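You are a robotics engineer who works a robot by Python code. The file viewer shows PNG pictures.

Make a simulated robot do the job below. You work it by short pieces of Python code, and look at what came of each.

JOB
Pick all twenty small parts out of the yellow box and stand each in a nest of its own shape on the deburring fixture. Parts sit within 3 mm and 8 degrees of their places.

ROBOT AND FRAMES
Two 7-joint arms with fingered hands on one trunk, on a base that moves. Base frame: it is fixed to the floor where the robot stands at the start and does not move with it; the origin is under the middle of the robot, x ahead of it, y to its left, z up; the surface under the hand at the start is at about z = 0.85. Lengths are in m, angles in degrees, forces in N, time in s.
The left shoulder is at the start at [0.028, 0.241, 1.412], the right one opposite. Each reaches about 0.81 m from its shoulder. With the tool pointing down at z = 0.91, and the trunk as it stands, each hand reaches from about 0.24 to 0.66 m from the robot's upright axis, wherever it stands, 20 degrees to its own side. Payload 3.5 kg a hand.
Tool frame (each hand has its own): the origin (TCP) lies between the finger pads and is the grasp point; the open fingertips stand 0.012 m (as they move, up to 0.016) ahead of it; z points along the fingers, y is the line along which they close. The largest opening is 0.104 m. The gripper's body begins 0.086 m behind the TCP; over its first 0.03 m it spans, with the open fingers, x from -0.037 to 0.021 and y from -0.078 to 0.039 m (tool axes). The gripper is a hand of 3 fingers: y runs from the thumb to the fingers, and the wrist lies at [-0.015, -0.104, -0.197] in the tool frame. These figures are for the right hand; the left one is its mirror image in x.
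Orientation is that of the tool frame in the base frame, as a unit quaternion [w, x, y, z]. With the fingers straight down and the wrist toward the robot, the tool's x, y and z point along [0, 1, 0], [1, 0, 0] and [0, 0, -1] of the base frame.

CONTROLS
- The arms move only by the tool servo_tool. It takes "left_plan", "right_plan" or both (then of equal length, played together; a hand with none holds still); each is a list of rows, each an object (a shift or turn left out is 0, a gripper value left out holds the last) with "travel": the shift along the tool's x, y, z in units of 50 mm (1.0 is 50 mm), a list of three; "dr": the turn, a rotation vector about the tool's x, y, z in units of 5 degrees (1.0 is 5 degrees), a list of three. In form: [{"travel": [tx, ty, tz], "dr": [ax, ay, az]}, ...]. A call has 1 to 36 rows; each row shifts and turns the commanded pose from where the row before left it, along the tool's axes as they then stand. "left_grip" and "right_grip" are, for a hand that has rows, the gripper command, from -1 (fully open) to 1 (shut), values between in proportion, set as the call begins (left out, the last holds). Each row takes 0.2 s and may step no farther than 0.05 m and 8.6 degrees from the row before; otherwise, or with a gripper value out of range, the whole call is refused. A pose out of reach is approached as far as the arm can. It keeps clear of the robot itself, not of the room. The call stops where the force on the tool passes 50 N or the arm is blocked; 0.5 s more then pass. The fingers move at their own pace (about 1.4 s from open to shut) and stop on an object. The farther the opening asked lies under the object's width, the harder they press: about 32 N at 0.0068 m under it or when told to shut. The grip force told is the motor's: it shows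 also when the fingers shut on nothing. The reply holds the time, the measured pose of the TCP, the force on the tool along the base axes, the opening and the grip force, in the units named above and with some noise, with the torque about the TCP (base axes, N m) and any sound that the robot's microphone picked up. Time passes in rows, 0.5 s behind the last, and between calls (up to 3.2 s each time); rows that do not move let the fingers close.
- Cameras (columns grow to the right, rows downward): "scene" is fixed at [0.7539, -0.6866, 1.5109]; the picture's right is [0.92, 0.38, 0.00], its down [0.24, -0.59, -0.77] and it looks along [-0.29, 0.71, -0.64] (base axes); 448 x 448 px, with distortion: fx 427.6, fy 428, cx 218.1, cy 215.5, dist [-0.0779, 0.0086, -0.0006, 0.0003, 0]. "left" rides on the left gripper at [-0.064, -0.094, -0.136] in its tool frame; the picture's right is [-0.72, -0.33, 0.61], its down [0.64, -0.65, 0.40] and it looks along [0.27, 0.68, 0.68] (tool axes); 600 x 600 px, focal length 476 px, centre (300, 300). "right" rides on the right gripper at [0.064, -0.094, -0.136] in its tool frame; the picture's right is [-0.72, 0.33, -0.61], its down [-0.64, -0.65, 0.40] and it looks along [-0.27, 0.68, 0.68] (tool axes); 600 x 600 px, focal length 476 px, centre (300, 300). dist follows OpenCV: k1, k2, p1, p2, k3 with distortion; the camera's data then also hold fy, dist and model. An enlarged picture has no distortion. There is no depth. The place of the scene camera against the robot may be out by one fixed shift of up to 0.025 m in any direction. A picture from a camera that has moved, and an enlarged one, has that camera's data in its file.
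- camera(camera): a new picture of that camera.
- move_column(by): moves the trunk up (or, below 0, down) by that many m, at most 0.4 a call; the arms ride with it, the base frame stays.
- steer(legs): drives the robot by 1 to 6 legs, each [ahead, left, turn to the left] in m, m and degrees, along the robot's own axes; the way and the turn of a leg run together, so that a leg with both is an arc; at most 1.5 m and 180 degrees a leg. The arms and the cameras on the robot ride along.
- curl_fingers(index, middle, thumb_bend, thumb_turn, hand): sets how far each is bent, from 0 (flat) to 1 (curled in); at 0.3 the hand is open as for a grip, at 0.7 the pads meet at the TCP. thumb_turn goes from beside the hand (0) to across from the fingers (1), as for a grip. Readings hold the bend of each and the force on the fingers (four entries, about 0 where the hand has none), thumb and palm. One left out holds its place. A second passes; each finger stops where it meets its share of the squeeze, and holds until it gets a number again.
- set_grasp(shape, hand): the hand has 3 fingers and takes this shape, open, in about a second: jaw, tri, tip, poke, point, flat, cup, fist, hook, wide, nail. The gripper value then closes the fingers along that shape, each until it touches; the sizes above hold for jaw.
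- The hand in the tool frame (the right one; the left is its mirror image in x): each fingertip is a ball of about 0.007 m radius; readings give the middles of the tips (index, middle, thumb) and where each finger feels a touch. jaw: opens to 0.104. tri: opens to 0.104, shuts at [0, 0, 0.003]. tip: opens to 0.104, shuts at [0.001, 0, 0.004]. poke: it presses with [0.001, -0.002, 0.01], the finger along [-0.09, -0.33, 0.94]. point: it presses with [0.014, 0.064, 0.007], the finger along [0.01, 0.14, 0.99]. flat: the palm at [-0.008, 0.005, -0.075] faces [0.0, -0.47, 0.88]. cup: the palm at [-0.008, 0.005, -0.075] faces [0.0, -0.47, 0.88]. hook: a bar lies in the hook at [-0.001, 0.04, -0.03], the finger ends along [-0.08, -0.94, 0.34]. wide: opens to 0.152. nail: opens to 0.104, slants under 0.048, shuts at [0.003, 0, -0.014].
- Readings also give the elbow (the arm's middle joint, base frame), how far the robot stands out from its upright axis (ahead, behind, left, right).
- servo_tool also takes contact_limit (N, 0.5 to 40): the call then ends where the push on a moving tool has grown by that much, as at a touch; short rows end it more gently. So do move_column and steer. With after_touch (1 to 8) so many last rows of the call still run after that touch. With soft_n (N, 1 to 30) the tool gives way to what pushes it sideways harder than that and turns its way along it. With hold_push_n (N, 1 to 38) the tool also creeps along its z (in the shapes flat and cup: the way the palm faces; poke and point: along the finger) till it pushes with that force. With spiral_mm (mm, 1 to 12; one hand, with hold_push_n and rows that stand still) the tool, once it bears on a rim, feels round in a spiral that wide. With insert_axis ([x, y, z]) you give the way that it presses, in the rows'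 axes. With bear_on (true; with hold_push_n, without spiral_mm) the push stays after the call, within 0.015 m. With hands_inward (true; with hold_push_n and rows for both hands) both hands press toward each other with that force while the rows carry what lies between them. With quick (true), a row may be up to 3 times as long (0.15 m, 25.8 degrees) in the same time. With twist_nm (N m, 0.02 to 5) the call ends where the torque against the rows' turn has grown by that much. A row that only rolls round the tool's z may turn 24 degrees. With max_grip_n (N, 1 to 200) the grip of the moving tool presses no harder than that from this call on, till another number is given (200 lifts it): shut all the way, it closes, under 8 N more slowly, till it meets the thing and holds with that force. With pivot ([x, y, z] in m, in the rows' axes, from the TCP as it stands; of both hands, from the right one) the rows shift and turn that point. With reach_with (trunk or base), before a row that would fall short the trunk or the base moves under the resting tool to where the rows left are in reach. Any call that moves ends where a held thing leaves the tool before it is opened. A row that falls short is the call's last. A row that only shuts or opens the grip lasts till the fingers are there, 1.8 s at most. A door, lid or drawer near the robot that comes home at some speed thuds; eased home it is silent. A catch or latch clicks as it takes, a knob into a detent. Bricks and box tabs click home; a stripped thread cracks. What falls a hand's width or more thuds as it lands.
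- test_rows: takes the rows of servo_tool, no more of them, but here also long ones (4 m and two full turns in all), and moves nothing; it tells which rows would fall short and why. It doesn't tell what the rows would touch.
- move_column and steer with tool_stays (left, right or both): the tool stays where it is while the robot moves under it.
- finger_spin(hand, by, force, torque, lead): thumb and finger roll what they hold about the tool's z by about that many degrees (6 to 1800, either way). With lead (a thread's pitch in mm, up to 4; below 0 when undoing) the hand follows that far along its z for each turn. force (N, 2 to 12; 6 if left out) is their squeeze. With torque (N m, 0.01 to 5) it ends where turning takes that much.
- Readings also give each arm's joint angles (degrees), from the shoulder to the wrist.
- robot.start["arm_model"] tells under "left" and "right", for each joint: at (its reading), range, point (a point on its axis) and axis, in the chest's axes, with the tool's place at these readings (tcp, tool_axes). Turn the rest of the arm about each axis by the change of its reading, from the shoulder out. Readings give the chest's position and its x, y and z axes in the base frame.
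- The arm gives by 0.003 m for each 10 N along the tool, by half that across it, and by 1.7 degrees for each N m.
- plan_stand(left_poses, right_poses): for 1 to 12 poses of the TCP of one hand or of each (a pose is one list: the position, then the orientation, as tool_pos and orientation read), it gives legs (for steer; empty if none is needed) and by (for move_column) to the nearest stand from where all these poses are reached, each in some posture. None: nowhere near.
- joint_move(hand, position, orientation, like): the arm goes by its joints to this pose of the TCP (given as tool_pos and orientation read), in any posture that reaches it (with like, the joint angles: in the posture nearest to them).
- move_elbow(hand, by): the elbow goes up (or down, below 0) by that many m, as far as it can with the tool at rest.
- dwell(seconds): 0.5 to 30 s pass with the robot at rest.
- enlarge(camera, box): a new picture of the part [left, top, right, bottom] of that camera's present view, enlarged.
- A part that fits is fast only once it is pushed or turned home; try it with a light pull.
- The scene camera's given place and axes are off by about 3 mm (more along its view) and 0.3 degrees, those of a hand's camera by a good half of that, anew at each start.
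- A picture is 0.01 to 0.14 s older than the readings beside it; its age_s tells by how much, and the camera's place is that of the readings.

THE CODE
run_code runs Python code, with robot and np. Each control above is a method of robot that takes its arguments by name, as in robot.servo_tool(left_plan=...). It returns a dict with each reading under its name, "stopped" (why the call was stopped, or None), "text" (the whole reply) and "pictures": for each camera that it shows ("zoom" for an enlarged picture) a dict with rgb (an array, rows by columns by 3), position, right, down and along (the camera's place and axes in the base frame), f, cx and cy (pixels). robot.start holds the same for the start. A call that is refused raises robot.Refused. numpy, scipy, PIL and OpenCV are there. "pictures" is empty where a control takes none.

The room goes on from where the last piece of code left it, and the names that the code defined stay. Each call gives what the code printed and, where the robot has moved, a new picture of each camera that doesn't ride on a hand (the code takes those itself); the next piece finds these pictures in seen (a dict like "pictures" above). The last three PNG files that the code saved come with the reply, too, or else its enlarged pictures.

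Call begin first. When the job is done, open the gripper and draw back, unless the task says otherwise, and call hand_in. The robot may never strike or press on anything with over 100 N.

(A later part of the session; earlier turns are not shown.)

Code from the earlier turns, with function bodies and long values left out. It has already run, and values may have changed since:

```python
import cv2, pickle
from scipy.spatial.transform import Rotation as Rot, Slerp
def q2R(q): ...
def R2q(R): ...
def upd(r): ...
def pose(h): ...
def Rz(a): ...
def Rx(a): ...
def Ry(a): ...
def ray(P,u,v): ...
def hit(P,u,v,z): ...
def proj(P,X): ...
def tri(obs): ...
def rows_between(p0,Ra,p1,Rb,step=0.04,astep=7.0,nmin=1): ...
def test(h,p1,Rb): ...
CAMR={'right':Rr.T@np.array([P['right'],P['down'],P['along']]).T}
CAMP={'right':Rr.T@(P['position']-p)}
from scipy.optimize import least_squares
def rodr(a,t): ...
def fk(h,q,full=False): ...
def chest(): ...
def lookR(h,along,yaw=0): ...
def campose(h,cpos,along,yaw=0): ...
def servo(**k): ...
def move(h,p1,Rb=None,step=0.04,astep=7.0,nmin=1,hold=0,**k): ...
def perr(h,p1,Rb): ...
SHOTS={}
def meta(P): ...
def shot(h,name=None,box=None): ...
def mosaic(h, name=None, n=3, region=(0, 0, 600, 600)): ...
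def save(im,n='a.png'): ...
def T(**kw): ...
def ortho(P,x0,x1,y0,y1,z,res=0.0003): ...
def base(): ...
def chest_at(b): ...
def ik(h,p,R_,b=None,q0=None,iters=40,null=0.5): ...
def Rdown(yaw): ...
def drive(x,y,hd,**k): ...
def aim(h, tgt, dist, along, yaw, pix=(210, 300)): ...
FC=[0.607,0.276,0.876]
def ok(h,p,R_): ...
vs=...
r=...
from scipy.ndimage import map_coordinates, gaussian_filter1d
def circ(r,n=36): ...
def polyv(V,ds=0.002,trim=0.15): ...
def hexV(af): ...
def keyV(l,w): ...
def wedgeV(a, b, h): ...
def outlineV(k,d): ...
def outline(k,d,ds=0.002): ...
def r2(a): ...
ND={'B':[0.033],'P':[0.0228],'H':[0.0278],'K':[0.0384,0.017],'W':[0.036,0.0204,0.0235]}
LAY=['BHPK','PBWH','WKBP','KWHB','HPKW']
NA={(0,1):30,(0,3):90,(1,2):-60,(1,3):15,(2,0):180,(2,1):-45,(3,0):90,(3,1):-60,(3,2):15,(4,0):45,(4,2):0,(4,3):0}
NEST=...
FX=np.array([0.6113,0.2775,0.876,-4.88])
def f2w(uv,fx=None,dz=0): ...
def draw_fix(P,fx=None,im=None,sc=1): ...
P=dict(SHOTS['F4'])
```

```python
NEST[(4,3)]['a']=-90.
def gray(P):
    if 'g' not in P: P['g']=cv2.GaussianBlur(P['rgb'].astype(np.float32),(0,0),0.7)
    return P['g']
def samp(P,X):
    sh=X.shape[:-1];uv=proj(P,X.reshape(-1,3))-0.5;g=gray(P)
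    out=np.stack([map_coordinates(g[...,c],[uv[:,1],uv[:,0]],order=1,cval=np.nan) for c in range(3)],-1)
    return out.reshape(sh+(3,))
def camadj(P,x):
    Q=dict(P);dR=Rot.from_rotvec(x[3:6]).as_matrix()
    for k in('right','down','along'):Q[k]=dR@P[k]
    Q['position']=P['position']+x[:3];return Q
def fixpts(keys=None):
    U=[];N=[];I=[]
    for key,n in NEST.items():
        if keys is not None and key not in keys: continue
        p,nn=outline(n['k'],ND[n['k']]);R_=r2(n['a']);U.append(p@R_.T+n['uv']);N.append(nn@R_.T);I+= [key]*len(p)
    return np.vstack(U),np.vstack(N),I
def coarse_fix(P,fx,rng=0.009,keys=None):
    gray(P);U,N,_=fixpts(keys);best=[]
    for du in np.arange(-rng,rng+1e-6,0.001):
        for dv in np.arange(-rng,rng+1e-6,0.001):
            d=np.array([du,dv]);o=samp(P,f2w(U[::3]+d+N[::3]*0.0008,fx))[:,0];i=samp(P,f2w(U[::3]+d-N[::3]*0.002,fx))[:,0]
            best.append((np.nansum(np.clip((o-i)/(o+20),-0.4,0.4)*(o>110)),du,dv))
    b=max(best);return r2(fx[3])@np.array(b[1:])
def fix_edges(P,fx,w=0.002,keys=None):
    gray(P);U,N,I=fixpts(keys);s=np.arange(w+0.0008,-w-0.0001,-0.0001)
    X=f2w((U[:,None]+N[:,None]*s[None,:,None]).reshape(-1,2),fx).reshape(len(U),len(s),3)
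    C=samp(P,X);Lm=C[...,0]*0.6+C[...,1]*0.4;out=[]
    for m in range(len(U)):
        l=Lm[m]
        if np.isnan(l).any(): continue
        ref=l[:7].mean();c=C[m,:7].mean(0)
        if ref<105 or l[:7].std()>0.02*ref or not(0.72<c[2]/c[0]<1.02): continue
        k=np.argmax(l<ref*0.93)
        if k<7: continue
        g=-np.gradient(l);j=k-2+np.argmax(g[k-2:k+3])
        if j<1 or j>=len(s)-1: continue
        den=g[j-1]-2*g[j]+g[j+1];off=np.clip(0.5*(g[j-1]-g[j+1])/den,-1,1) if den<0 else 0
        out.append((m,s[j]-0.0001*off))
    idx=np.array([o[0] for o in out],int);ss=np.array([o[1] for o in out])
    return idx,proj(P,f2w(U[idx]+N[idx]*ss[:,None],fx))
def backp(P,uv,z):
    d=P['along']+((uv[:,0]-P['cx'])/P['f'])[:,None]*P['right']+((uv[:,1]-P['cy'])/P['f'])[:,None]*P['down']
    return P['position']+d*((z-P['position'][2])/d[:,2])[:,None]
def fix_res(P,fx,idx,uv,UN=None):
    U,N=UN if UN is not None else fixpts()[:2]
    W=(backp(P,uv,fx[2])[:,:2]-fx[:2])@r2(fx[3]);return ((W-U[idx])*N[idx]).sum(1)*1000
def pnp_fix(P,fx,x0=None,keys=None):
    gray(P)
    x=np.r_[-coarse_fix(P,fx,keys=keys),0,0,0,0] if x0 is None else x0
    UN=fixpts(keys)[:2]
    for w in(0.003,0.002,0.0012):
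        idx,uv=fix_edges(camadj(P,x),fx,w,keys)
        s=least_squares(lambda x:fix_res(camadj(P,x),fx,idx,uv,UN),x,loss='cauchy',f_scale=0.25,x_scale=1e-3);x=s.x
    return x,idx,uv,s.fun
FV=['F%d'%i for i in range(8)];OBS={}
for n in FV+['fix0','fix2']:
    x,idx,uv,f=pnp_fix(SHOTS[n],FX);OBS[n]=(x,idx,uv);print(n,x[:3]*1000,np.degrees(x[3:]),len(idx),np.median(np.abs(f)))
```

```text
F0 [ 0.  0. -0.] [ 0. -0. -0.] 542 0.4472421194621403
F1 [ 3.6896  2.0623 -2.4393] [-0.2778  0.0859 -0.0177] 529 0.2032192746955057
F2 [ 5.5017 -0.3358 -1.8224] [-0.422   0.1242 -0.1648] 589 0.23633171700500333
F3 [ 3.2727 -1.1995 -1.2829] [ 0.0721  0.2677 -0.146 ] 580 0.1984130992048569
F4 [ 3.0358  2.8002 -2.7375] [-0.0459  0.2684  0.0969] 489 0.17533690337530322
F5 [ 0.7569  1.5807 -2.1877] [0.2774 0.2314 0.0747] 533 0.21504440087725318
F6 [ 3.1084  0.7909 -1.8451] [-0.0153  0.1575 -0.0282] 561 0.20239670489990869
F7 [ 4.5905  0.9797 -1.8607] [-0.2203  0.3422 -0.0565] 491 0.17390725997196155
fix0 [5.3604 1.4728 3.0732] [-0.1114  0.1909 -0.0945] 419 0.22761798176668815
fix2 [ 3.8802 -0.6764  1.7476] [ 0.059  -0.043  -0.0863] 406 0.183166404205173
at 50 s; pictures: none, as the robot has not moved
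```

```python
def pnp_fix(P,fx,x0=None,keys=None):
    gray(P)
    x=np.r_[-coarse_fix(P,fx,keys=keys),0,0,0,0] if x0 is None else x0
    UN=fixpts(keys)[:2]
    for w in(0.003,0.002,0.0012):
        idx,uv=fix_edges(camadj(P,x),fx,w,keys)
        s=least_squares(lambda d:fix_res(camadj(P,x+d*1e-3),fx,idx,uv,UN),np.zeros(6),loss='cauchy',f_scale=0.2);x=x+s.x*1e-3
    return x,idx,uv,s.fun
def sdist(k,d,Q):
    if k in 'BP': return np.linalg.norm(Q,axis=1)-d[0]/2
    V=outlineV(k,d);E=np.roll(V,-1,0)-V;Nn=np.c_[E[:,1],-E[:,0]];Nn/=np.linalg.norm(Nn,axis=1)[:,None]
    return (Q@Nn.T-(V*Nn).sum(1)).max(1)
for rep in range(3):
    cloud={k:[] for k in NEST};I=fixpts()[2]
    for n in FV:
        x,idx,uv,f=pnp_fix(SHOTS[n],FX,OBS[n][0]);OBS[n]=(x,idx,uv)
        if rep==2:print(n,x[:3]*1000,np.degrees(x[3:]),len(idx),np.median(np.abs(f)))
        W=(backp(camadj(SHOTS[n],x),uv,FX[2])[:,:2]-FX[:2])@r2(FX[3])
        for m,w in zip(idx,W): cloud[I[m]].append(w)
    for k in 'BPHKW':
        keys=[q for q in NEST if NEST[q]['k']==k];nd=len(ND[k])
        def res(v):
            d=np.array(ND[k])+v[:nd]*1e-3;o=[]
            for a,q in enumerate(keys):
                n=NEST[q];e=v[nd+3*a:nd+3*a+3]
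                o.append(sdist(k,d,(np.array(cloud[q])-n['uv']-e[:2]*1e-3)@r2(n['a']+e[2]))*1000);o.append([e[2]*1e-3])
            return np.concatenate(o)
        s=least_squares(res,np.zeros(nd+12),loss='cauchy',f_scale=0.15);v=s.x
        ND[k]=list(np.array(ND[k])+v[:nd]*1e-3)
        for a,q in enumerate(keys):
            e=v[nd+3*a:nd+3*a+3];NEST[q]['uv']=NEST[q]['uv']+e[:2]*1e-3;NEST[q]['a']+=e[2]
for q,n in NEST.items(): print(q,n['k'],n['uv']*1000-np.array([(q[0]-2)*52,(q[1]-1.5)*52]),round(n['a'],2))
print({k:np.array(v)*1000 for k,v in ND.items()})
```

```text
F0 [ 1.6549  0.9674 -2.7666] [-0.1058  0.2882 -0.0074] 526 0.04202476375926216
F1 [ 4.1004  1.8551 -2.4963] [-0.2409  0.1483 -0.0136] 466 0.03307088464564742
F2 [ 5.3486 -0.988  -2.0263] [-0.3548  0.1    -0.1244] 531 0.0557066657631451
F3 [ 3.3074 -1.238  -1.6135] [ 0.0513  0.2793 -0.127 ] 570 0.06347651873715746
F4 [ 3.2826  2.7605 -2.6947] [-0.0316  0.3124  0.0996] 477 0.04257463259193087
F5 [ 0.4848  2.1633 -1.9768] [0.185  0.1874 0.0875] 490 0.03810046629351229
F6 [ 3.4926  0.4394 -1.6611] [ 0.0366  0.2198 -0.0212] 517 0.039462688513818865
F7 [ 4.8091  1.0451 -1.7855] [-0.2318  0.3727 -0.0501] 454 0.05234252097116853
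(0, 0) B [-0.0449  0.2956] -0.04
(0, 1) H [-0.0209  0.2685] 29.96
(0, 2) P [-0.0135  0.2654] 0.08
(0, 3) K [0.0041 0.2827] 89.96
(1, 0) P [-0.0653  0.2786] 0.15
(1, 1) B [-0.0454  0.2764] -0.05
(1, 2) W [-0.0278  0.2304] -60.01
(1, 3) H [-0.0021  0.2344] 14.95
(2, 0) W [-0.0778  0.2271] 180.02
(2, 1) K [-0.0576  0.2489] -44.73
(2, 2) B [-0.0502  0.2542] -0.19
(2, 3) P [-0.0372  0.2426] -0.03
(3, 0) K [-0.0916  0.2373] 89.94
(3, 1) W [-0.071   0.2108] -60.04
(3, 2) H [-0.0679  0.2442] 14.97
(3, 3) B [-0.0594  0.2391] 0.01
(4, 0) H [-0.0866  0.2027] 45.04
(4, 1) P [-0.0843  0.2283] -0.06
(4, 2) K [-0.0858  0.234 ] -0.1
(4, 3) W [-0.0743  0.1987] -89.99
{'B': array([33.361]), 'P': array([23.4108]), 'H': array([28.1071]), 'K': array([39.6356, 16.5829]), 'W': array([36.9429, 20.4764, 23.5096])}
at 50 s; pictures: none, as the robot has not moved
```

```python
for q,n in NEST.items(): n['uv']=np.array([(q[0]-2)*0.052,(q[1]-1.5)*0.052]);n['a']=float(round(n['a']/15)*15)
for n in FV:
    x,idx,uv,f=pnp_fix(SHOTS[n],FX,OBS[n][0]);OBS[n]=(x,idx,uv)
def camcal(P,c):
    # c: shift (mm) and rotation (mrad) in the camera's own axes
    A=np.array([P['right'],P['down'],P['along']]).T;u_,_,v_=np.linalg.svd(A);A=u_@v_
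    Q=dict(P);Q['position']=P['position']+A@c[:3]*1e-3;A=A@Rot.from_rotvec(c[3:6]*1e-3).as_matrix()
    Q['right'],Q['down'],Q['along']=A.T;return Q
U0,N0,_=fixpts()
def solve_he(names,scale=True,sp=0.5,sr=1.0):
    def res(v):
        c=v[:6];fx=FX+np.r_[v[6:9]*1e-3,v[9]*0.1];sc=1+v[10]*1e-3*scale;o=[]
        for a,n in enumerate(names):
            e=v[11+6*a:17+6*a];x,idx,uv=OBS[n]
            f=fix_res(camadj(camcal(SHOTS[n],c),e*1e-3),fx,idx[::3],uv[::3],(U0*sc,N0))/0.08
            o.append(np.sign(f)*np.sqrt(2*np.log1p(f*f/2)));o.append(e[:3]/sp);o.append(e[3:]/sr)
        o.append([v[10]*1e-3]);return np.concatenate(o)
    s=least_squares(res,np.zeros(11+6*len(names)));v=s.x
    print('cam',v[:6],'fx',FX+np.r_[v[6:9]*1e-3,v[9]*0.1],'scale',v[10]);print(v[11:].reshape(-1,6))
    print('sd',np.sqrt(np.diag(np.linalg.pinv(s.jac.T@s.jac)))[:11]);return v
v=solve_he(FV,True);v=solve_he(FV,False)
```

```text
cam [-66.1395   0.0848 361.8503   1.5624  -2.254   -8.9664] fx [ 0.6067  0.2761  0.878  -4.3397] scale -997.5909085342996
[[ 0.3997  1.3732 -0.9073  0.0047 -0.0022 -0.0009]
 [ 0.2025  0.4512 -1.0723  0.0002  0.0001 -0.0002]
 [ 0.5106 -1.7564 -0.3838 -0.0059 -0.0012 -0.002 ]
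 [ 0.4042  1.0538 -0.0619  0.0036 -0.0015  0.0003]
 [-0.2651 -1.1573  0.5476 -0.0025  0.0008  0.0006]
 [-1.4992  0.6211 -0.458   0.0019  0.0053  0.0019]
 [ 0.7693 -0.8552  1.2871 -0.0024 -0.0044 -0.0012]
 [-0.5219  0.2696  1.0487  0.0024 -0.0002  0.0008]]
sd [  0.5835   0.2929   2.7908  68.675   55.719  159.6581   0.3045   0.307    0.604   95.1592   7.5895]
cam [-0.9648  1.3839  5.0803 -2.9504 -4.9802  0.5867] fx [ 0.6083  0.2765  0.873  -4.9262] scale -1.2746739290173495e-14
[[ 0.216   0.6045 -0.6513  0.1513  0.1706 -0.1842]
 [ 0.0177  0.4453 -0.0691 -0.0085 -0.2861 -0.02  ]
 [ 0.0718 -0.7471 -0.301  -0.6999  0.6613  0.0067]
 [ 0.3405  0.284   0.0861  1.4758 -0.3184  0.1628]
 [ 0.3341  0.2019 -0.3874 -0.8935 -0.0897 -0.5088]
 [-0.7816  0.2166  0.2363 -0.6501 -0.3958  1.5106]
 [ 0.2242 -0.3392  0.8454 -0.794  -1.4771 -0.8435]
 [-0.4229 -0.666   0.2412 -1.1714  2.1715 -0.5968]]
sd [   0.3243    0.3047    0.6393    0.474     0.4075    1.0537    0.3272    0.3259    0.633     0.6144 1000.    ]
at 50 s; pictures: none, as the robot has not moved
```

```python
def lowest(p,R_):
    c=np.array([[x,y,z] for x in(-0.028,0.048) for y in(-0.052,0.113) for z in(-0.129,-0.012)]);return (p+c@R_.T)[:,2].min()
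vs=[aim('right',FC,0.26,[0.3,0.3,-1],50,(215,300)),aim('right',FC,0.27,[0.3,-0.1,-1],90,(215,300)),(np.array([0.58,0.22,0.96]),Rdown(40)),(np.array([0.62,0.25,0.95]),Rdown(90)),(np.array([0.58,0.20,0.97]),Rdown(10)),aim('right',FC,0.48,[0.3,0.1,-1],50,(215,300))]
for i,(p,R_) in enumerate(vs):
    print(p,lowest(p,R_))
    if lowest(p,R_)>0.905 and ok('right',p,R_):
        r=move('right',p,R_,hold=5);print(i,perr('right',p,R_),r['right_joint angles'])
        n='F%d'%(i+8);M=mosaic('right',n,n=3);M['joints']=r['right_joint angles'];M['base']=base();FV.append(n)
print(FV)
save(cv2.resize(SHOTS[FV[-3]]['rgb'],(900,900),interpolation=cv2.INTER_AREA),'a.png')
```

```text
[0.6265 0.2219 0.9554] 0.9193133658342932
0 (array([-1.6523, -0.1915,  0.685 ]), array([ 0.2703, -0.1873,  0.0121])) [82.7, 57.7, -89.8, 97.0, 87.4, -62.4, 21.5]
[0.6322 0.2826 0.9799] 0.90128659263206
[0.58 0.22 0.96] 0.972
2 (array([1.3, 0.7, 0.2]), array([-0.2701,  0.5051, -0.1584])) [76.7, 63.6, -91.9, 130.9, 35.7, -70.5, 77.7]
[0.62 0.25 0.95] 0.962
3 (array([-0.5,  0.2,  0.6]), array([ 0.1146, -0.2292,  0.1146])) [83.7, 62.3, -97.4, 105.1, 85.8, -37.9, -9.4]
[0.58 0.2  0.97] 0.982
4 (array([ 0.4, -0.8, -1.2]), array([ 0.2493, -0.0596,  0.2274])) [75.7, 56.8, -90.6, 133.1, 35.1, -95.8, 106.5]
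[0.5975 0.2125 1.1807] 1.1317692155925894
5 (array([-1.8321, -0.4349, -0.6796]), array([-0.0071,  0.2351, -0.2776])) [102.9, 51.6, -74.5, 96.7, 99.0, -101.5, 36.8]
['F0', 'F1', 'F2', 'F3', 'F4', 'F5', 'F6', 'F7', 'F8', 'F10', 'F11', 'F12', 'F13']
at 63 s; pictures: scene, a.png
```

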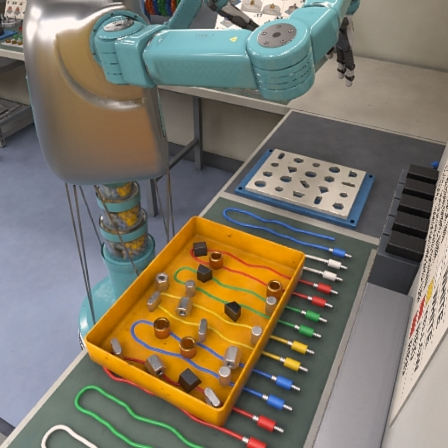

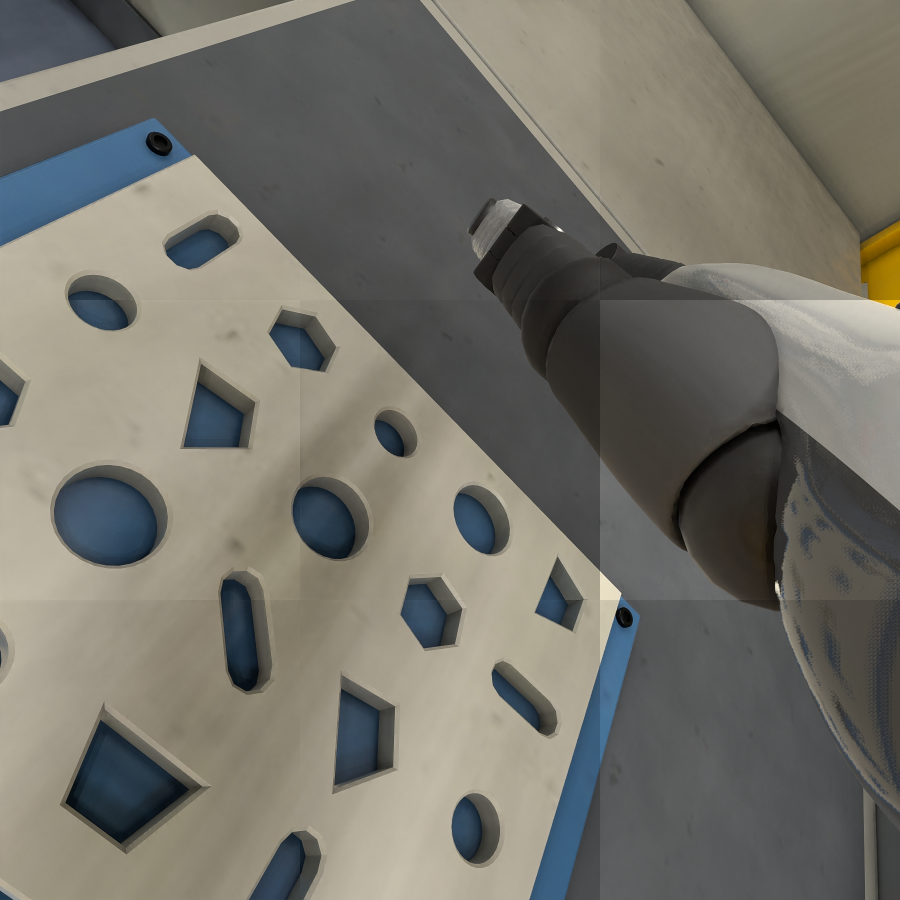

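```python
c1=v[:6].copy();fx1=FX+np.r_[v[6:9]*1e-3,v[9]*0.1]
for n in FV:
    x,idx,uv,f=pnp_fix(camcal(SHOTS[n],c1),fx1);OBS[n]=(x,idx,uv);print(n,x[:3]*1000,x[3:]*1000,len(idx),np.median(np.abs(f)))
FX=fx1
def solve_he(names,c0,scale=True,sp=0.5,sr=1.0,fixfx=False):
    def res(v):
        c=c0+v[:6];fx=FX+np.r_[v[6:9]*1e-3,v[9]*0.1]*(not fixfx);sc=1+v[10]*1e-3*scale;o=[]
        for a,n in enumerate(names):
            e=v[11+6*a:17+6*a];x,idx,uv=OBS[n]
            f=fix_res(camadj(camcal(SHOTS[n],c),e*1e-3),fx,idx[::3],uv[::3],(U0*sc,N0))/0.08/sc
            o.append(np.sign(f)*np.sqrt(2*np.log1p(f*f/2)));o.append(e[:3]/sp);o.append(e[3:]/sr)
        o.append(v[6:11]*1e-3);return np.concatenate(o)
    s=least_squares(res,np.zeros(11+6*len(names)));v=s.x
    print('cam',c0+v[:6],'fx',FX+np.r_[v[6:9]*1e-3,v[9]*0.1],'scale',v[10]);print(v[11:].reshape(-1,6))
    print('sd',np.sqrt(np.diag(np.linalg.pinv(s.jac.T@s.jac)))[:11]);return v
v=solve_he(FV,c1,True);v2=solve_he(FV,c1,False)
for n in FV:
    P=SHOTS[n];p,R_=P['tool'];print(n,R_.T@(P['position']-p)*1000)
```

```text
F0 [ 0.2036  0.6465 -0.6633] [ 0.0554  0.1152 -0.0983] 528 0.04262446426947943
F1 [-0.0646  0.325  -0.1173] [ 0.3661 -0.5089 -0.0544] 466 0.0327281994478636
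F2 [ 0.0388 -0.6978 -0.3607] [-0.7846  0.5581  0.0183] 531 0.06113426153205528
F3 [0.4321 0.2374 0.1233] [ 1.6931 -0.0863  0.0815] 569 0.06760952400454388
F4 [ 0.4014  0.2213 -0.3596] [-0.9827  0.0755 -0.433 ] 475 0.04668074560232561
F5 [-0.9389  0.2597  0.2444] [-0.7538 -0.8114  1.5337] 482 0.04137611856211808
F6 [ 0.137  -0.4085  0.7933] [-0.6059 -1.7281 -0.7497] 514 0.0411127011279904
F7 [-0.5481 -0.8107  0.1212] [-0.6616  1.8099 -0.6787] 450 0.058870190176672665
F8 [-0.0373  0.1485  0.1388] [ 2.0858 -0.7154  1.7858] 389 0.026700037801215624
F10 [ 0.2342 -0.2297  0.3435] [ 0.826  -1.4648  1.0164] 370 0.05189974898833102
F11 [-0.6529 -0.0098  0.3269] [-0.7636  1.0552  0.8576] 332 0.040815996452565034
F12 [-0.9195 -0.6953 -0.7519] [ 0.3322 -3.7557 -0.3432] 326 0.04227790932851744
F13 [-1.159  -0.0447  0.0829] [ 0.864  -0.7369 -1.2101] 530 0.05664358001582363
cam [-0.9301  1.3106  5.1068 -2.3391 -4.5903  0.963 ] fx [ 0.6086  0.2767  0.873  -4.9458] scale 0.09320935144961563
[[ 0.2222  0.6322 -0.5725 -0.1253  0.0609 -0.0289]
 [ 0.1453  0.3115 -0.159  -0.1025 -0.6109 -0.2759]
 [ 0.3414 -0.6878 -0.2848 -1.2536  0.3398 -0.2185]
 [ 0.5723  0.3363  0.1244  1.3214  0.2626 -0.2325]
 [ 0.4472  0.3056 -0.4497 -1.1417  0.2782 -0.3216]
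 [-0.6345  0.3483  0.2177 -0.2368  0.2119  1.5269]
 [ 0.3058 -0.3033  0.7681 -0.7208 -1.1054 -0.7807]
 [-0.3977 -0.7327  0.0175 -1.232   1.8126 -0.9266]
 [ 0.1656  0.253   0.1184  1.3944 -0.5056  1.6135]
 [ 0.4413 -0.0222  0.3645  0.0315 -0.8576  0.677 ]
 [-0.4036  0.0184  0.2184 -1.1005  0.7986  0.5682]
 [-0.5101 -0.4248 -0.4865 -0.1918 -1.8066 -0.7677]
 [-0.695  -0.0345  0.1236  0.3789  0.119  -1.3464]]
sd [0.2979 0.2542 0.7574 0.4213 0.3455 0.7695 0.2594 0.2664 0.4596 0.4714 2.1779]
cam [-0.9341  1.3099  5.1334 -2.3386 -4.5903  0.9624] fx [ 0.6086  0.2767  0.873  -4.9458] scale 5.892668895431217e-16
[[ 0.2207  0.6323 -0.5741 -0.1257  0.0614 -0.0288]
 [ 0.1462  0.3127 -0.1609 -0.1026 -0.6111 -0.276 ]
 [ 0.3435 -0.6896 -0.2863 -1.2541  0.339  -0.2185]
 [ 0.5725  0.3342  0.1229  1.3206  0.2626 -0.2325]
 [ 0.4475  0.3085 -0.4509 -1.1413  0.2786 -0.3215]
 [-0.6352  0.3501  0.216  -0.2362  0.2123  1.5269]
 [ 0.307  -0.3025  0.7663 -0.7206 -1.1052 -0.7807]
 [-0.3951 -0.7307  0.0162 -1.2319  1.8126 -0.9267]
 [ 0.165   0.2516  0.1263  1.3946 -0.5058  1.6134]
 [ 0.4388 -0.024   0.3699  0.0316 -0.8579  0.6769]
 [-0.4023  0.0122  0.2247 -1.1009  0.7982  0.5679]
 [-0.5154 -0.4214 -0.4819 -0.191  -1.8066 -0.7675]
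 [-0.6934 -0.0334  0.1117  0.3786  0.1188 -1.3465]]
sd [  0.2824   0.2536   0.4313   0.4213   0.3455   0.7695   0.2592   0.2664   0.4407   0.4714 999.9998]
F0 [  62.8668  -95.8798 -136.6239]
F1 [  64.5354  -94.7721 -136.0305]
F2 [  63.235   -94.0529 -136.5353]
F3 [  64.4377  -92.9801 -136.3549]
F4 [  64.7601  -95.158  -136.0462]
F5 [  62.5342  -93.2244 -136.1879]
F6 [  64.8861  -93.771  -135.3771]
F7 [  64.5569  -94.0205 -135.205 ]
F8 [  63.0749  -93.6659 -135.8435]
F10 [  63.753   -95.6627 -135.0404]
F11 [  62.9479  -94.6029 -135.6421]
F12 [  64.8023  -93.9466 -135.9035]
F13 [  63.0859  -93.3197 -136.932 ]
at 63 s; pictures: none, as the robot has not moved
```

```python
CAL={'right':c1+v2[:6],'left':np.zeros(6)};FX=FX+np.r_[v2[6:9]*1e-3,v2[9]*0.1];print(FX)
errs=np.array([[-0.5738,0.0892,-0.468],[0.9244,0.0617,0.8123],[-0.3634,0.7658,0.4739],[-1.1546,-2.0595,0.7399],[1.1519,1.253,-1.653],[-0.4771,0.3938,1.232],[-0.3196,-0.268,-0.6686],[0.8147,0.2256,-0.1331],[-1.6523,-0.1915,0.685],[1.3,0.7,0.2],[-0.5,0.2,0.6],[0.4,-0.8,-1.2],[-1.8321,-0.4349,-0.6796]])
nk=np.cumsum(errs,0)
# nominal camera in tool
AR=Rot.from_matrix([SHOTS[n]['tool'][1].T@np.array([SHOTS[n]['right'],SHOTS[n]['down'],SHOTS[n]['along']]).T for n in FV]).mean().as_matrix()
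print(AR);AP=np.array([0.064,-0.094,-0.136])
def camA(P): return np.array([P['right'],P['down'],P['along']]).T
D=[]
for a,n in enumerate(FV):
    P=SHOTS[n];Q=camcal(P,CAL['right']);x=pnp_fix(Q,FX)[0];Q=camadj(Q,x)
    Qn=camcal(Q,-CAL['right']);Rt=camA(Qn)@AR.T;pt=Qn['position']-Rt@AP
    Rc=camA(P)@AR.T;pc=P['position']-Rc@AP
    pm,Rm=P['tool']
    D.append(np.r_[(pm-pt)*1e3,(pc-pt)*1e3,(pm-pt)*1e3-nk[a],Rot.from_matrix(Rm@Rt.T).as_rotvec()*1e3,Rot.from_matrix(Rc@Rt.T).as_rotvec()*1e3])
D=np.array(D);print('meas-true | cam-true | cmd-true | rot meas | rot cam');print(np.round(D,1));print(D.mean(0).round(2));print(D.std(0).round(2))
```

```text
[ 0.6086  0.2767  0.873  -4.9458]
[[-0.7196 -0.6405 -0.2681]
 [ 0.326  -0.6526  0.684 ]
 [-0.6131  0.4049  0.6784]]
meas-true | cam-true | cmd-true | rot meas | rot cam
[[-0.4  1.  -0.8 -0.3 -0.7  0.6  0.2  0.9 -0.3  0.1 -0.9  0.4  0.5 -0.6  0.1]
 [ 0.4 -0.  -0.3 -0.3 -0.4  0.1  0.  -0.2 -0.6 -0.4  0.7 -1.8  0.4  0.5  0.2]
 [-0.6  0.5 -0.  -0.3  0.8  0.3 -0.6 -0.4 -0.8  2.2 -2.4  1.   1.6 -0.4  0.2]
 [-1.5 -1.1  0.3 -0.6 -0.6 -0.  -0.3  0.  -1.3  0.4  0.2 -0.2 -1.2 -0.6  0.2]
 [ 0.6 -0.  -0.3 -0.5 -0.1  0.4  0.6 -0.1 -0.2  1.7 -0.2  0.2  1.4 -0.6  0.3]
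 [ 0.4  1.   0.6  0.7 -0.3 -0.3  0.9  0.5 -0.5 -0.2  1.4  0.5  0.5  0.1 -1.6]
 [ 0.  -0.5 -0.3 -0.5  0.4 -0.8  0.9 -0.8 -0.8  0.7 -0.6  2.2  0.9  1.   0.8]
 [ 0.6  0.7  0.6  0.6  0.9  0.1  0.6  0.3  0.3  1.6  1.4  0.2  1.5 -2.   1. ]
 [-0.7  0.3  0.4 -0.3 -0.6 -0.2  0.9  0.  -0.6  1.9 -2.1  0.6 -1.4  0.5 -1.7]
 [ 0.6  1.   0.5 -0.6 -0.  -0.4  0.9  0.  -0.7 -1.6  0.8 -0.6 -0.1  1.  -0.7]
 [-0.6  0.7  0.2  0.6  0.  -0.1  0.3 -0.5 -1.6  1.6 -0.3 -0.6  1.5 -0.7 -0.5]
 [ 0.5 -0.3  0.7  0.4  0.6  0.5  1.  -0.7  0.1 -0.1  2.  -0.1  0.   3.   0.6]
 [-1.  -0.4 -0.6  0.9 -0.1 -0.1  1.3 -0.4 -0.5 -0.6  2.8 -0.7 -0.2  0.4  1.3]]
[-0.13  0.21  0.08 -0.03 -0.    0.01  0.51 -0.1  -0.59  0.56  0.22  0.09  0.41  0.12  0.02]
[0.69 0.66 0.47 0.52 0.51 0.38 0.54 0.46 0.47 1.13 1.46 0.94 0.94 1.15 0.89]
at 63 s; pictures: none, as the robot has not moved
```

```python
def fixview(n):
    Q=camcal(SHOTS[n],CAL['right']);return camadj(Q,pnp_fix(Q,FX)[0])
def prof(P,key,ang,half):
    n=NEST[key];d=r2(n['a']+ang)@[1,0];s=np.arange(half+0.002,half-0.02,-0.00005)
    X=f2w(n['uv']+s[:,None]*d);C=samp(P,X);g=np.linalg.norm(gaussian_filter1d(C,2,axis=0,order=1),axis=1)
    from scipy.signal import find_peaks
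    pk=find_peaks(g,height=0.7,prominence=0.4)[0];dw=r2(FX[3])@d
    v=X[len(X)//4]-P['position'];tan=(v[:2]@dw)/-v[2]
    return round(tan,3),[(round((half-s[k])*1000,2),round(g[k],1)) for k in pk]
for n in ['F0','F8','F11','F10','F12']:
    P=fixview(n)
    for key in [(2,2),(1,1)]:
        for ang in (0,90,180,270): print(n,key,ang,prof(P,key,ang,ND['B'][0]/2))
```

```text
F0 (2, 2) 0 (np.float64(-0.139), [(np.float64(-0.05), np.float32(5.5)), (np.float64(1.0), np.float32(10.9))])
F0 (2, 2) 90 (np.float64(0.144), [(np.float64(-0.1), np.float32(3.0)), (np.float64(1.25), np.float32(12.6)), (np.float64(2.45), np.float32(1.6)), (np.float64(5.6), np.float32(1.0))])
F0 (2, 2) 180 (np.float64(0.211), [(np.float64(0.0), np.float32(4.6)), (np.float64(1.4), np.float32(8.8)), (np.float64(3.5), np.float32(1.4)), (np.float64(4.7), np.float32(0.9)), (np.float64(6.8), np.float32(4.3))])
F0 (2, 2) 270 (np.float64(-0.071), [(np.float64(-0.05), np.float32(10.1)), (np.float64(1.05), np.float32(7.6))])
F0 (1, 1) 0 (np.float64(-0.282), [(np.float64(-0.05), np.float32(5.1)), (np.float64(0.85), np.float32(10.8))])
F0 (1, 1) 90 (np.float64(0.0), [(np.float64(-0.1), np.float32(3.0)), (np.float64(1.2), np.float32(12.1)), (np.float64(5.3), np.float32(0.8))])
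F0 (1, 1) 180 (np.float64(0.355), [(np.float64(-0.05), np.float32(3.9)), (np.float64(1.65), np.float32(11.7)), (np.float64(5.0), np.float32(1.9))])
F0 (1, 1) 270 (np.float64(0.072), [(np.float64(-0.1), np.float32(9.7)), (np.float64(1.35), np.float32(9.9)), (np.float64(2.45), np.float32(1.2)), (np.float64(7.65), np.float32(0.7))])
F8 (2, 2) 0 (np.float64(0.141), [(np.float64(-0.05), np.float32(3.2)), (np.float64(1.35), np.float32(10.5)), (np.float64(3.25), np.float32(5.2)), (np.float64(4.65), np.float32(2.2))])
F8 (2, 2) 90 (np.float64(0.449), [(np.float64(-0.2), np.float32(0.8)), (np.float64(1.65), np.float32(14.3)), (np.float64(3.05), np.float32(0.9)), (np.float64(5.95), np.float32(6.0)), (np.float64(7.0), np.float32(1.4))])
F8 (2, 2) 180 (np.float64(-0.035), [(np.float64(0.0), np.float32(5.9)), (np.float64(1.45), np.float32(14.9)), (np.float64(2.2), np.float32(2.7))])
F8 (2, 2) 270 (np.float64(-0.343), [(np.float64(-0.05), np.float32(10.3)), (np.float64(0.7), np.float32(9.2)), (np.float64(2.25), np.float32(0.8))])
F8 (1, 1) 0 (np.float64(-0.068), [(np.float64(-0.05), np.float32(9.6)), (np.float64(1.1), np.float32(20.2)), (np.float64(1.75), np.float32(3.5))])
F8 (1, 1) 90 (np.float64(0.239), [(np.float64(-0.15), np.float32(2.4)), (np.float64(1.4), np.float32(13.6)), (np.float64(2.4), np.float32(1.2)), (np.float64(3.75), np.float32(5.1)), (np.float64(4.6), np.float32(1.6)), (np.float64(6.85), np.float32(1.2))])
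F8 (1, 1) 180 (np.float64(0.175), [(np.float64(-0.05), np.float32(7.4)), (np.float64(1.4), np.float32(14.5)), (np.float64(2.65), np.float32(1.7)), (np.float64(3.15), np.float32(2.5)), (np.float64(6.45), np.float32(0.7))])
F8 (1, 1) 270 (np.float64(-0.133), [(np.float64(-0.1), np.float32(11.0)), (np.float64(1.0), np.float32(11.7)), (np.float64(2.0), np.float32(1.4)), (np.float64(3.6), np.float32(1.0)), (np.float64(4.8), np.float32(0.9))])
F11 (2, 2) 0 (np.float64(0.259), [(np.float64(0.0), np.float32(2.5)), (np.float64(1.55), np.float32(9.8)), (np.float64(5.9), np.float32(5.6))])
F11 (2, 2) 90 (np.float64(0.778), [(np.float64(0.0), np.float32(2.8)), (np.float64(2.15), np.float32(9.1)), (np.float64(9.5), np.float32(7.0))])
F11 (2, 2) 180 (np.float64(-0.132), [(np.float64(-0.1), np.float32(6.7)), (np.float64(1.05), np.float32(6.9)), (np.float64(1.85), np.float32(5.1)), (np.float64(6.0), np.float32(1.1))])
F11 (2, 2) 270 (np.float64(-0.651), [(np.float64(0.3), np.float32(13.1)), (np.float64(3.95), np.float32(1.3))])
F11 (1, 1) 0 (np.float64(0.009), [(np.float64(0.0), np.float32(5.0)), (np.float64(0.85), np.float32(1.2)), (np.float64(1.2), np.float32(14.6)), (np.float64(2.1), np.float32(7.0)), (np.float64(3.9), np.float32(1.4)), (np.float64(5.45), np.float32(1.3))])
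F11 (1, 1) 90 (np.float64(0.528), [(np.float64(0.55), np.float32(0.8)), (np.float64(1.7), np.float32(14.6)), (np.float64(2.7), np.float32(0.7)), (np.float64(6.7), np.float32(8.1)), (np.float64(7.6), np.float32(1.4))])
F11 (1, 1) 180 (np.float64(0.117), [(np.float64(-0.05), np.float32(5.7)), (np.float64(1.35), np.float32(14.9)), (np.float64(3.15), np.float32(2.5)), (np.float64(4.15), np.float32(1.5)), (np.float64(6.3), np.float32(0.7))])
F11 (1, 1) 270 (np.float64(-0.402), [(np.float64(-0.1), np.float32(13.8)), (np.float64(0.65), np.float32(12.5)), (np.float64(2.95), np.float32(0.9))])
F10 (2, 2) 0 (np.float64(0.658), [(np.float64(0.0), np.float32(2.3)), (np.float64(2.05), np.float32(13.9)), (np.float64(7.95), np.float32(3.9)), (np.float64(8.85), np.float32(3.6)), (np.float64(10.35), np.float32(1.4))])
F10 (2, 2) 90 (np.float64(0.54), [(np.float64(1.9), np.float32(10.7)), (np.float64(4.3), np.float32(0.7)), (np.float64(8.15), np.float32(5.6)), (np.float64(9.85), np.float32(1.0))])
F10 (2, 2) 180 (np.float64(-0.537), [(np.float64(-0.05), np.float32(4.1)), (np.float64(0.55), np.float32(14.8))])
F10 (2, 2) 270 (np.float64(-0.419), [(np.float64(-0.1), np.float32(7.4)), (np.float64(0.7), np.float32(13.8)), (np.float64(4.35), np.float32(1.0)), (np.float64(5.4), np.float32(0.8))])
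F10 (1, 1) 0 (np.float64(0.42), [(np.float64(0.0), np.float32(5.5)), (np.float64(1.75), np.float32(13.0)), (np.float64(3.1), np.float32(0.9)), (np.float64(5.85), np.float32(6.8)), (np.float64(7.8), np.float32(2.0))])
F10 (1, 1) 90 (np.float64(0.302), [(np.float64(-0.15), np.float32(1.8)), (np.float64(1.5), np.float32(13.5)), (np.float64(2.35), np.float32(1.1)), (np.float64(4.9), np.float32(8.3)), (np.float64(7.4), np.float32(1.3)), (np.float64(8.45), np.float32(1.2))])
F10 (1, 1) 180 (np.float64(-0.3), [(np.float64(-0.05), np.float32(7.6)), (np.float64(0.8), np.float32(13.0))])
F10 (1, 1) 270 (np.float64(-0.182), [(np.float64(-0.1), np.float32(12.1)), (np.float64(0.95), np.float32(15.5)), (np.float64(2.1), np.float32(1.1)), (np.float64(3.2), np.float32(0.9)), (np.float64(4.15), np.float32(1.3)), (np.float64(7.85), np.float32(0.7)), (np.float64(8.45), np.float32(1.3))])
F12 (2, 2) 0 (np.float64(0.62), [(np.float64(0.05), np.float32(3.9)), (np.float64(2.0), np.float32(14.9)), (np.float64(8.05), np.float32(4.7)), (np.float64(9.65), np.float32(1.8))])
F12 (2, 2) 90 (np.float64(0.366), [(np.float64(0.75), np.float32(0.7)), (np.float64(1.65), np.float32(13.7)), (np.float64(3.15), np.float32(1.1)), (np.float64(6.2), np.float32(6.7)), (np.float64(7.35), np.float32(1.1)), (np.float64(9.75), np.float32(0.9))])
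F12 (2, 2) 180 (np.float64(-0.503), [(np.float64(-0.05), np.float32(6.2)), (np.float64(0.55), np.float32(14.8)), (np.float64(1.45), np.float32(0.7))])
F12 (2, 2) 270 (np.float64(-0.249), [(np.float64(-0.1), np.float32(11.6)), (np.float64(0.9), np.float32(14.9)), (np.float64(2.5), np.float32(0.7)), (np.float64(4.75), np.float32(0.8))])
F12 (1, 1) 0 (np.float64(0.39), [(np.float64(0.0), np.float32(6.4)), (np.float64(1.7), np.float32(16.3)), (np.float64(5.35), np.float32(8.7)), (np.float64(6.9), np.float32(3.6)), (np.float64(16.1), np.float32(1.0))])
F12 (1, 1) 90 (np.float64(0.136), [(np.float64(1.3), np.float32(14.7)), (np.float64(2.15), np.float32(1.9)), (np.float64(3.0), np.float32(7.7)), (np.float64(4.9), np.float32(1.5)), (np.float64(6.05), np.float32(1.2)), (np.float64(16.25), np.float32(0.7))])
F12 (1, 1) 180 (np.float64(-0.274), [(np.float64(-0.05), np.float32(9.7)), (np.float64(0.85), np.float32(13.5)), (np.float64(3.0), np.float32(1.2)), (np.float64(3.75), np.float32(0.7)), (np.float64(17.25), np.float32(1.0))])
F12 (1, 1) 270 (np.float64(-0.02), [(np.float64(-0.1), np.float32(13.2)), (np.float64(1.15), np.float32(13.0)), (np.float64(1.6), np.float32(1.4)), (np.float64(4.3), np.float32(0.8)), (np.float64(17.1), np.float32(0.7))])
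at 63 s; pictures: none, as the robot has not moved
```

```python
r=move('right',[0.56,0.20,1.06],Rdown(60),hold=1)
r=drive(0.07,-0.05,0);print(r['robot x, y, heading'],r['right_tool_pos'],r['left_tool_pos'])
BV=[]
vs=[([0.53,-0.14,0.875],0.33,[0.1,0,-1],40),([0.53,-0.31,0.875],0.33,[0.1,0,-1],40),([0.53,-0.30,0.875],0.33,[0.45,-0.3,-1],0),([0.53,-0.16,0.875],0.33,[0.45,0.4,-1],50),([0.53,-0.30,0.875],0.33,[0.2,0.45,-1],70),([0.53,-0.14,0.875],0.33,[0.3,-0.4,-1],10)]
for i,(tg,d,al,yaw) in enumerate(vs):
    p,R_=aim('right',tg,d,al,yaw,(200,300));print(p,lowest(p,R_))
    if lowest(p,R_)>0.93 and ok('right',p,R_):
        r=move('right',p,R_,hold=5);print(i,perr('right',p,R_),r['right_joint angles'])
        n='B%d'%i;M=mosaic('right',n,n=3);BV.append(n)
print(BV)
for a,n in enumerate(BV[:2]): save(ortho(camcal(SHOTS[n],CAL['right']),0.36,0.70,-0.44,0.0,0.88,0.0004),'ab'[a]+'.png')
```

```text
[0.0692, -0.0524, 0.3] [0.4722, -0.2878, 1.0609] [0.5162, 0.2129, 1.0799]
[ 0.5674 -0.1879  1.0292] 0.9605261789866618
0 (array([-2.3821,  0.0914, -0.4672]), array([ 0.0566,  0.0215, -0.1538])) [88.4, 20.3, -81.7, 61.1, 94.3, -94.6, 5.4]
[ 0.5674 -0.3579  1.0292] 0.9605261789866618
1 (array([ 1.3179, -0.2086,  2.3328]), array([ 0.0566,  0.0215, -0.1538])) [88.6, 37.9, -81.1, 59.2, 94.3, -98.0, -13.8]
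[ 0.4717 -0.3285  1.0275] 0.9996206122452955
2 (array([-0.4045, -0.5318, -1.5786]), array([ 0.1624, -0.1463,  0.3438])) [84.1, 69.1, -80.8, 123.9, 72.5, -80.3, 60.7]
[ 0.535  -0.2404  1.0198] 0.9991895582167587
3 (array([-0.0901,  0.1191, -0.8978]), array([-0.1219,  0.0792, -0.0726])) [83.9, 47.4, -80.1, 96.7, 93.9, -72.6, -12.5]
[ 0.5731 -0.365   1.0212] 0.9913609612725709
4 (array([0.725 , 0.5268, 1.1995]), array([-0.1256, -0.1454,  0.1457])) [85.2, 45.0, -77.4, 67.2, 101.9, -91.4, -57.1]
[ 0.4994 -0.1508  1.0375] 0.9892263369875473
5 (array([ 1.721 , -1.5752, -0.1922]), array([ 0.3017, -0.2298, -0.0125])) [93.9, 27.9, -88.2, 101.9, 79.8, -94.3, 74.2]
['B0', 'B1', 'B2', 'B3', 'B4', 'B5']
at 83 s; pictures: scene, a.png, b.png
```

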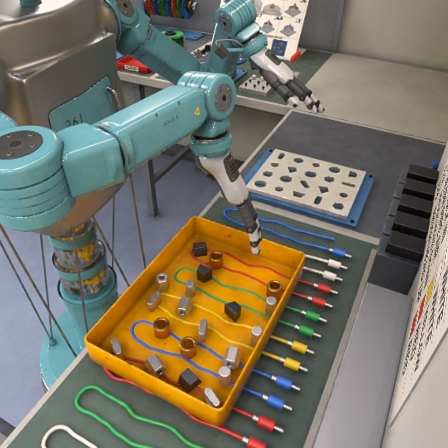

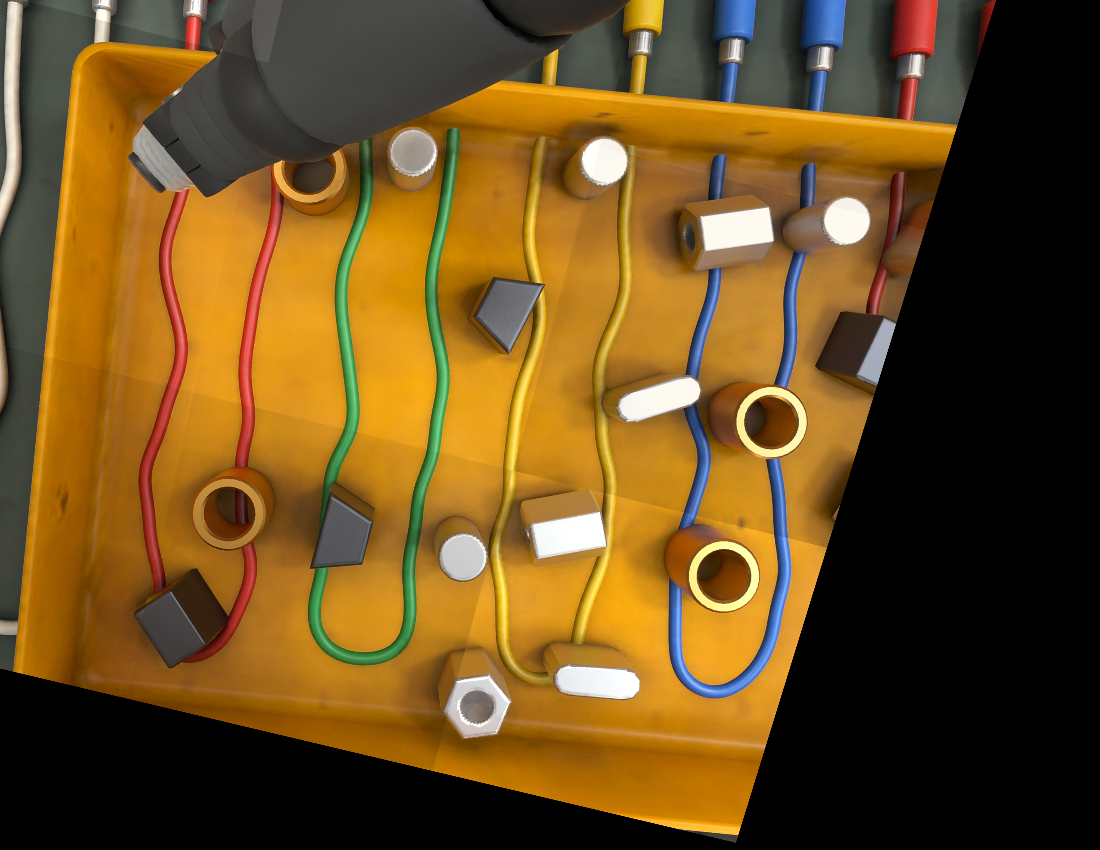

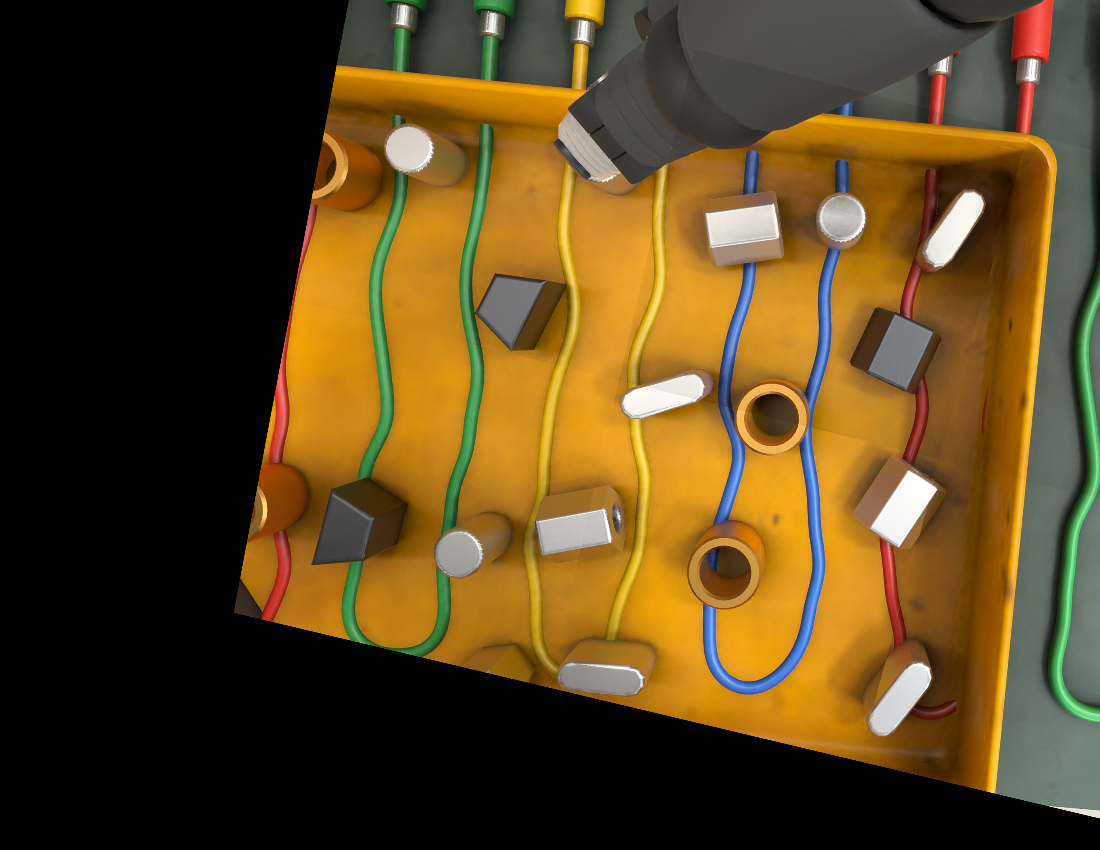

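```python
def inset(k,d,c):
    if k in 'BP': return outlineV(k,[d[0]-2*c])
    V=outlineV(k,d);E=np.roll(V,-1,0)-V;Nn=np.c_[E[:,1],-E[:,0]];Nn/=np.linalg.norm(Nn,axis=1)[:,None];Np=np.roll(Nn,1,0)
    return V-c*(Nn+Np)/(1+(Nn*Np).sum(1))[:,None]
def pverts(k,D,c=0.0007):
    d,H=D[:-1],D[-1];V=outlineV(k,d);Vi=inset(k,d,c);n=len(V)
    return np.vstack([np.c_[Vi,np.full(n,-H/2)],np.c_[V,np.full(n,-H/2+c)],np.c_[V,np.full(n,H/2-c)],np.c_[Vi,np.full(n,H/2)]])
PD={'B':[0.029,0.028],'P':[0.019,0.032],'H':[0.0237,0.030],'K':[0.035,0.012,0.025],'W':[0.0305,0.017,0.019,0.026]}
ZF=[0.853]
def lie(k,state,D):
    if state=='up': return np.eye(3),D[-1]/2
    if k=='H': return Ry(90),D[0]/2          # axis along x, a flat on top
    if k=='W': return Rx(90)@np.eye(3),D[2]/2   # long side down; part y -> world z, part z -> world -y
def ppose(pt,D=None,zf=None,e=(0,0,0)):
    D=PD[pt['k']] if D is None else D;Rl,hz=lie(pt['k'],pt['st'],D)
    return np.array([pt['xy'][0]+e[0]*1e-3,pt['xy'][1]+e[1]*1e-3,(ZF[0] if zf is None else zf)+hz]),Rz(pt['a']+e[2])@Rl
def sil(P,Vw,ds=0.0012):
    uv=proj(P,Vw);h=cv2.convexHull(uv.astype(np.float32),returnPoints=False)[:,0]
    A=[];B=[];Tt=[];Nn=[];cen=uv.mean(0);acc=0
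    ppm=P['f']/np.linalg.norm(Vw.mean(0)-P['position']);st=ds*ppm
    for a,b in zip(h,np.roll(h,-1)):
        e=uv[b]-uv[a];l=np.linalg.norm(e)
        if l<1e-6: continue
        n=np.array([e[1],-e[0]])/l
        if n@(uv[a]-cen)<0:n=-n
        s=acc
        while s<l: A.append(a);B.append(b);Tt.append(s/l);Nn.append(n);s+=st
        acc=s-l
    return np.array(A),np.array(B),np.array(Tt),np.array(Nn),ppm
def silpts(P,Vw,A,B,Tt):
    uv=proj(P,Vw);return uv[A]*(1-Tt[:,None])+uv[B]*Tt[:,None]
def search(P,U,Nn,wpx,mask=None,thr=2.0):
    g=gray(P);st=max(0.5,wpx/25);s=np.arange(-wpx-2*st,wpx+2*st+1e-6,st);X=U[:,None]+Nn[:,None]*s[None,:,None]-0.5
    Tn=np.c_[-Nn[:,1],Nn[:,0]];C=0
    for o in(-1.5,0,1.5):
        Y=X+Tn[:,None]*o
        C=C+np.stack([map_coordinates(g[...,c],[Y[...,1],Y[...,0]],order=1,cval=np.nan) for c in range(3)],-1)/3
    Gm=np.linalg.norm(np.gradient(C,axis=1),axis=2)/st;bad=np.isnan(Gm).any(1);Gm=np.nan_to_num(Gm)
    pk=(Gm>=np.roll(Gm,1,1))&(Gm>=np.roll(Gm,-1,1));pk[:,:2]=pk[:,-2:]=False
    sc=np.sqrt(np.minimum(Gm,40))*pk*np.exp(-0.5*(s/wpx/0.9)**2);j=sc.argmax(1);i=np.arange(len(U));j=np.clip(j,1,len(s)-2)
    a,b,c=Gm[i,j-1],Gm[i,j],Gm[i,j+1];off=np.clip(0.5*(a-c)/np.minimum(a-2*b+c,-1e-6),-1,1)
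    good=~bad&(b>thr)&(sc[i,j]>0)
    if mask is not None: good&=mask
    return U+Nn*(s[j]+off*st)[:,None],good
FLATPOLY=np.array([[600,200],[520,172],[450,172],[410,158],[380,150],[345,128],[326,126],[306,155],[313,188],[343,222],[352,258],[400,325],[446,345],[465,392],[515,412],[522,450],[560,520],[600,560]])
def basepix(P,U):
    return (U-[P['cx'],P['cy']])/P['f']*476.4+300
def flatmask(P,U):
    b=basepix(P,U)
    if P['h']=='left': b[:,0]=600-b[:,0]
    return np.array([cv2.pointPolygonTest(FLATPOLY.astype(np.float32),(float(x),float(y)),True)<-4 for x,y in b])
PARTS={}
ini=dict(B1=(0.4965,-0.0915,0),B2=(0.630,-0.123,0),B3=(0.471,-0.289,0),B4=(0.533,-0.309,0),P1=(0.637,-0.165,0),P2=(0.635,-0.241,0),P3=(0.612,-0.336,0),P4=(0.480,-0.185,0),
 H1=(0.419,-0.191,0),H2=(0.4895,-0.228,-78),H3=(0.609,-0.297,-84),H4=(0.499,-0.362,-35),K1=(0.428,-0.2395,86),K2=(0.541,-0.265,-71),K3=(0.421,-0.359,-36),K4=(0.608,-0.381,-34),
 W1=(0.450,-0.068,-55),W2=(0.488,-0.137,165),W3=(0.575,-0.203,152),W4=(0.559,-0.361,66))
for n,(x,y,a) in ini.items(): PARTS[n]=dict(k=n[0],xy=np.array([x,y]),a=float(a),st='lie' if n in('H2','H3','H4','W1','W4') else 'up')
PARTS['W2']['a']=-20.+180*0;PARTS['W3']['a']=-28.+180*0
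VW={n:camcal(SHOTS[n],CAL['right']) for n in BV}
def draw_prism(im,P,k,D,t,R_,col=(0,0,255)):
    V=pverts(k,D)@R_.T+t;uv=proj(P,V)-0.5;n=len(V)//4
    h=cv2.convexHull(np.round(uv*16).astype(np.int32));cv2.polylines(im,[h],True,col,1,cv2.LINE_AA,4)
    top=uv[3*n:] if R_[:,2]@(P['position']-t)>0 else uv[:n]
    cv2.polylines(im,[np.round(top*16).astype(np.int32)],True,(0,200,0),1,cv2.LINE_AA,4)
def draw_parts(P):
    im=P['rgb'].copy()
    for n,pt in PARTS.items():
        if pt.get('done'):continue
        t,R_=ppose(pt);draw_prism(im,P,pt['k'],PD[pt['k']],t,R_)
    return dict(P,rgb=im)
PARTS['W2']['a']=170.;PARTS['W3']['a']=-28.
save(ortho(draw_parts(VW['B0']),0.39,0.66,-0.41,-0.03,0.88,0.0003),'a.png');save(ortho(draw_parts(VW['B1']),0.39,0.66,-0.41,-0.03,0.88,0.0003),'b.png')
```

```text
at 83 s; pictures: a.png, b.png
```

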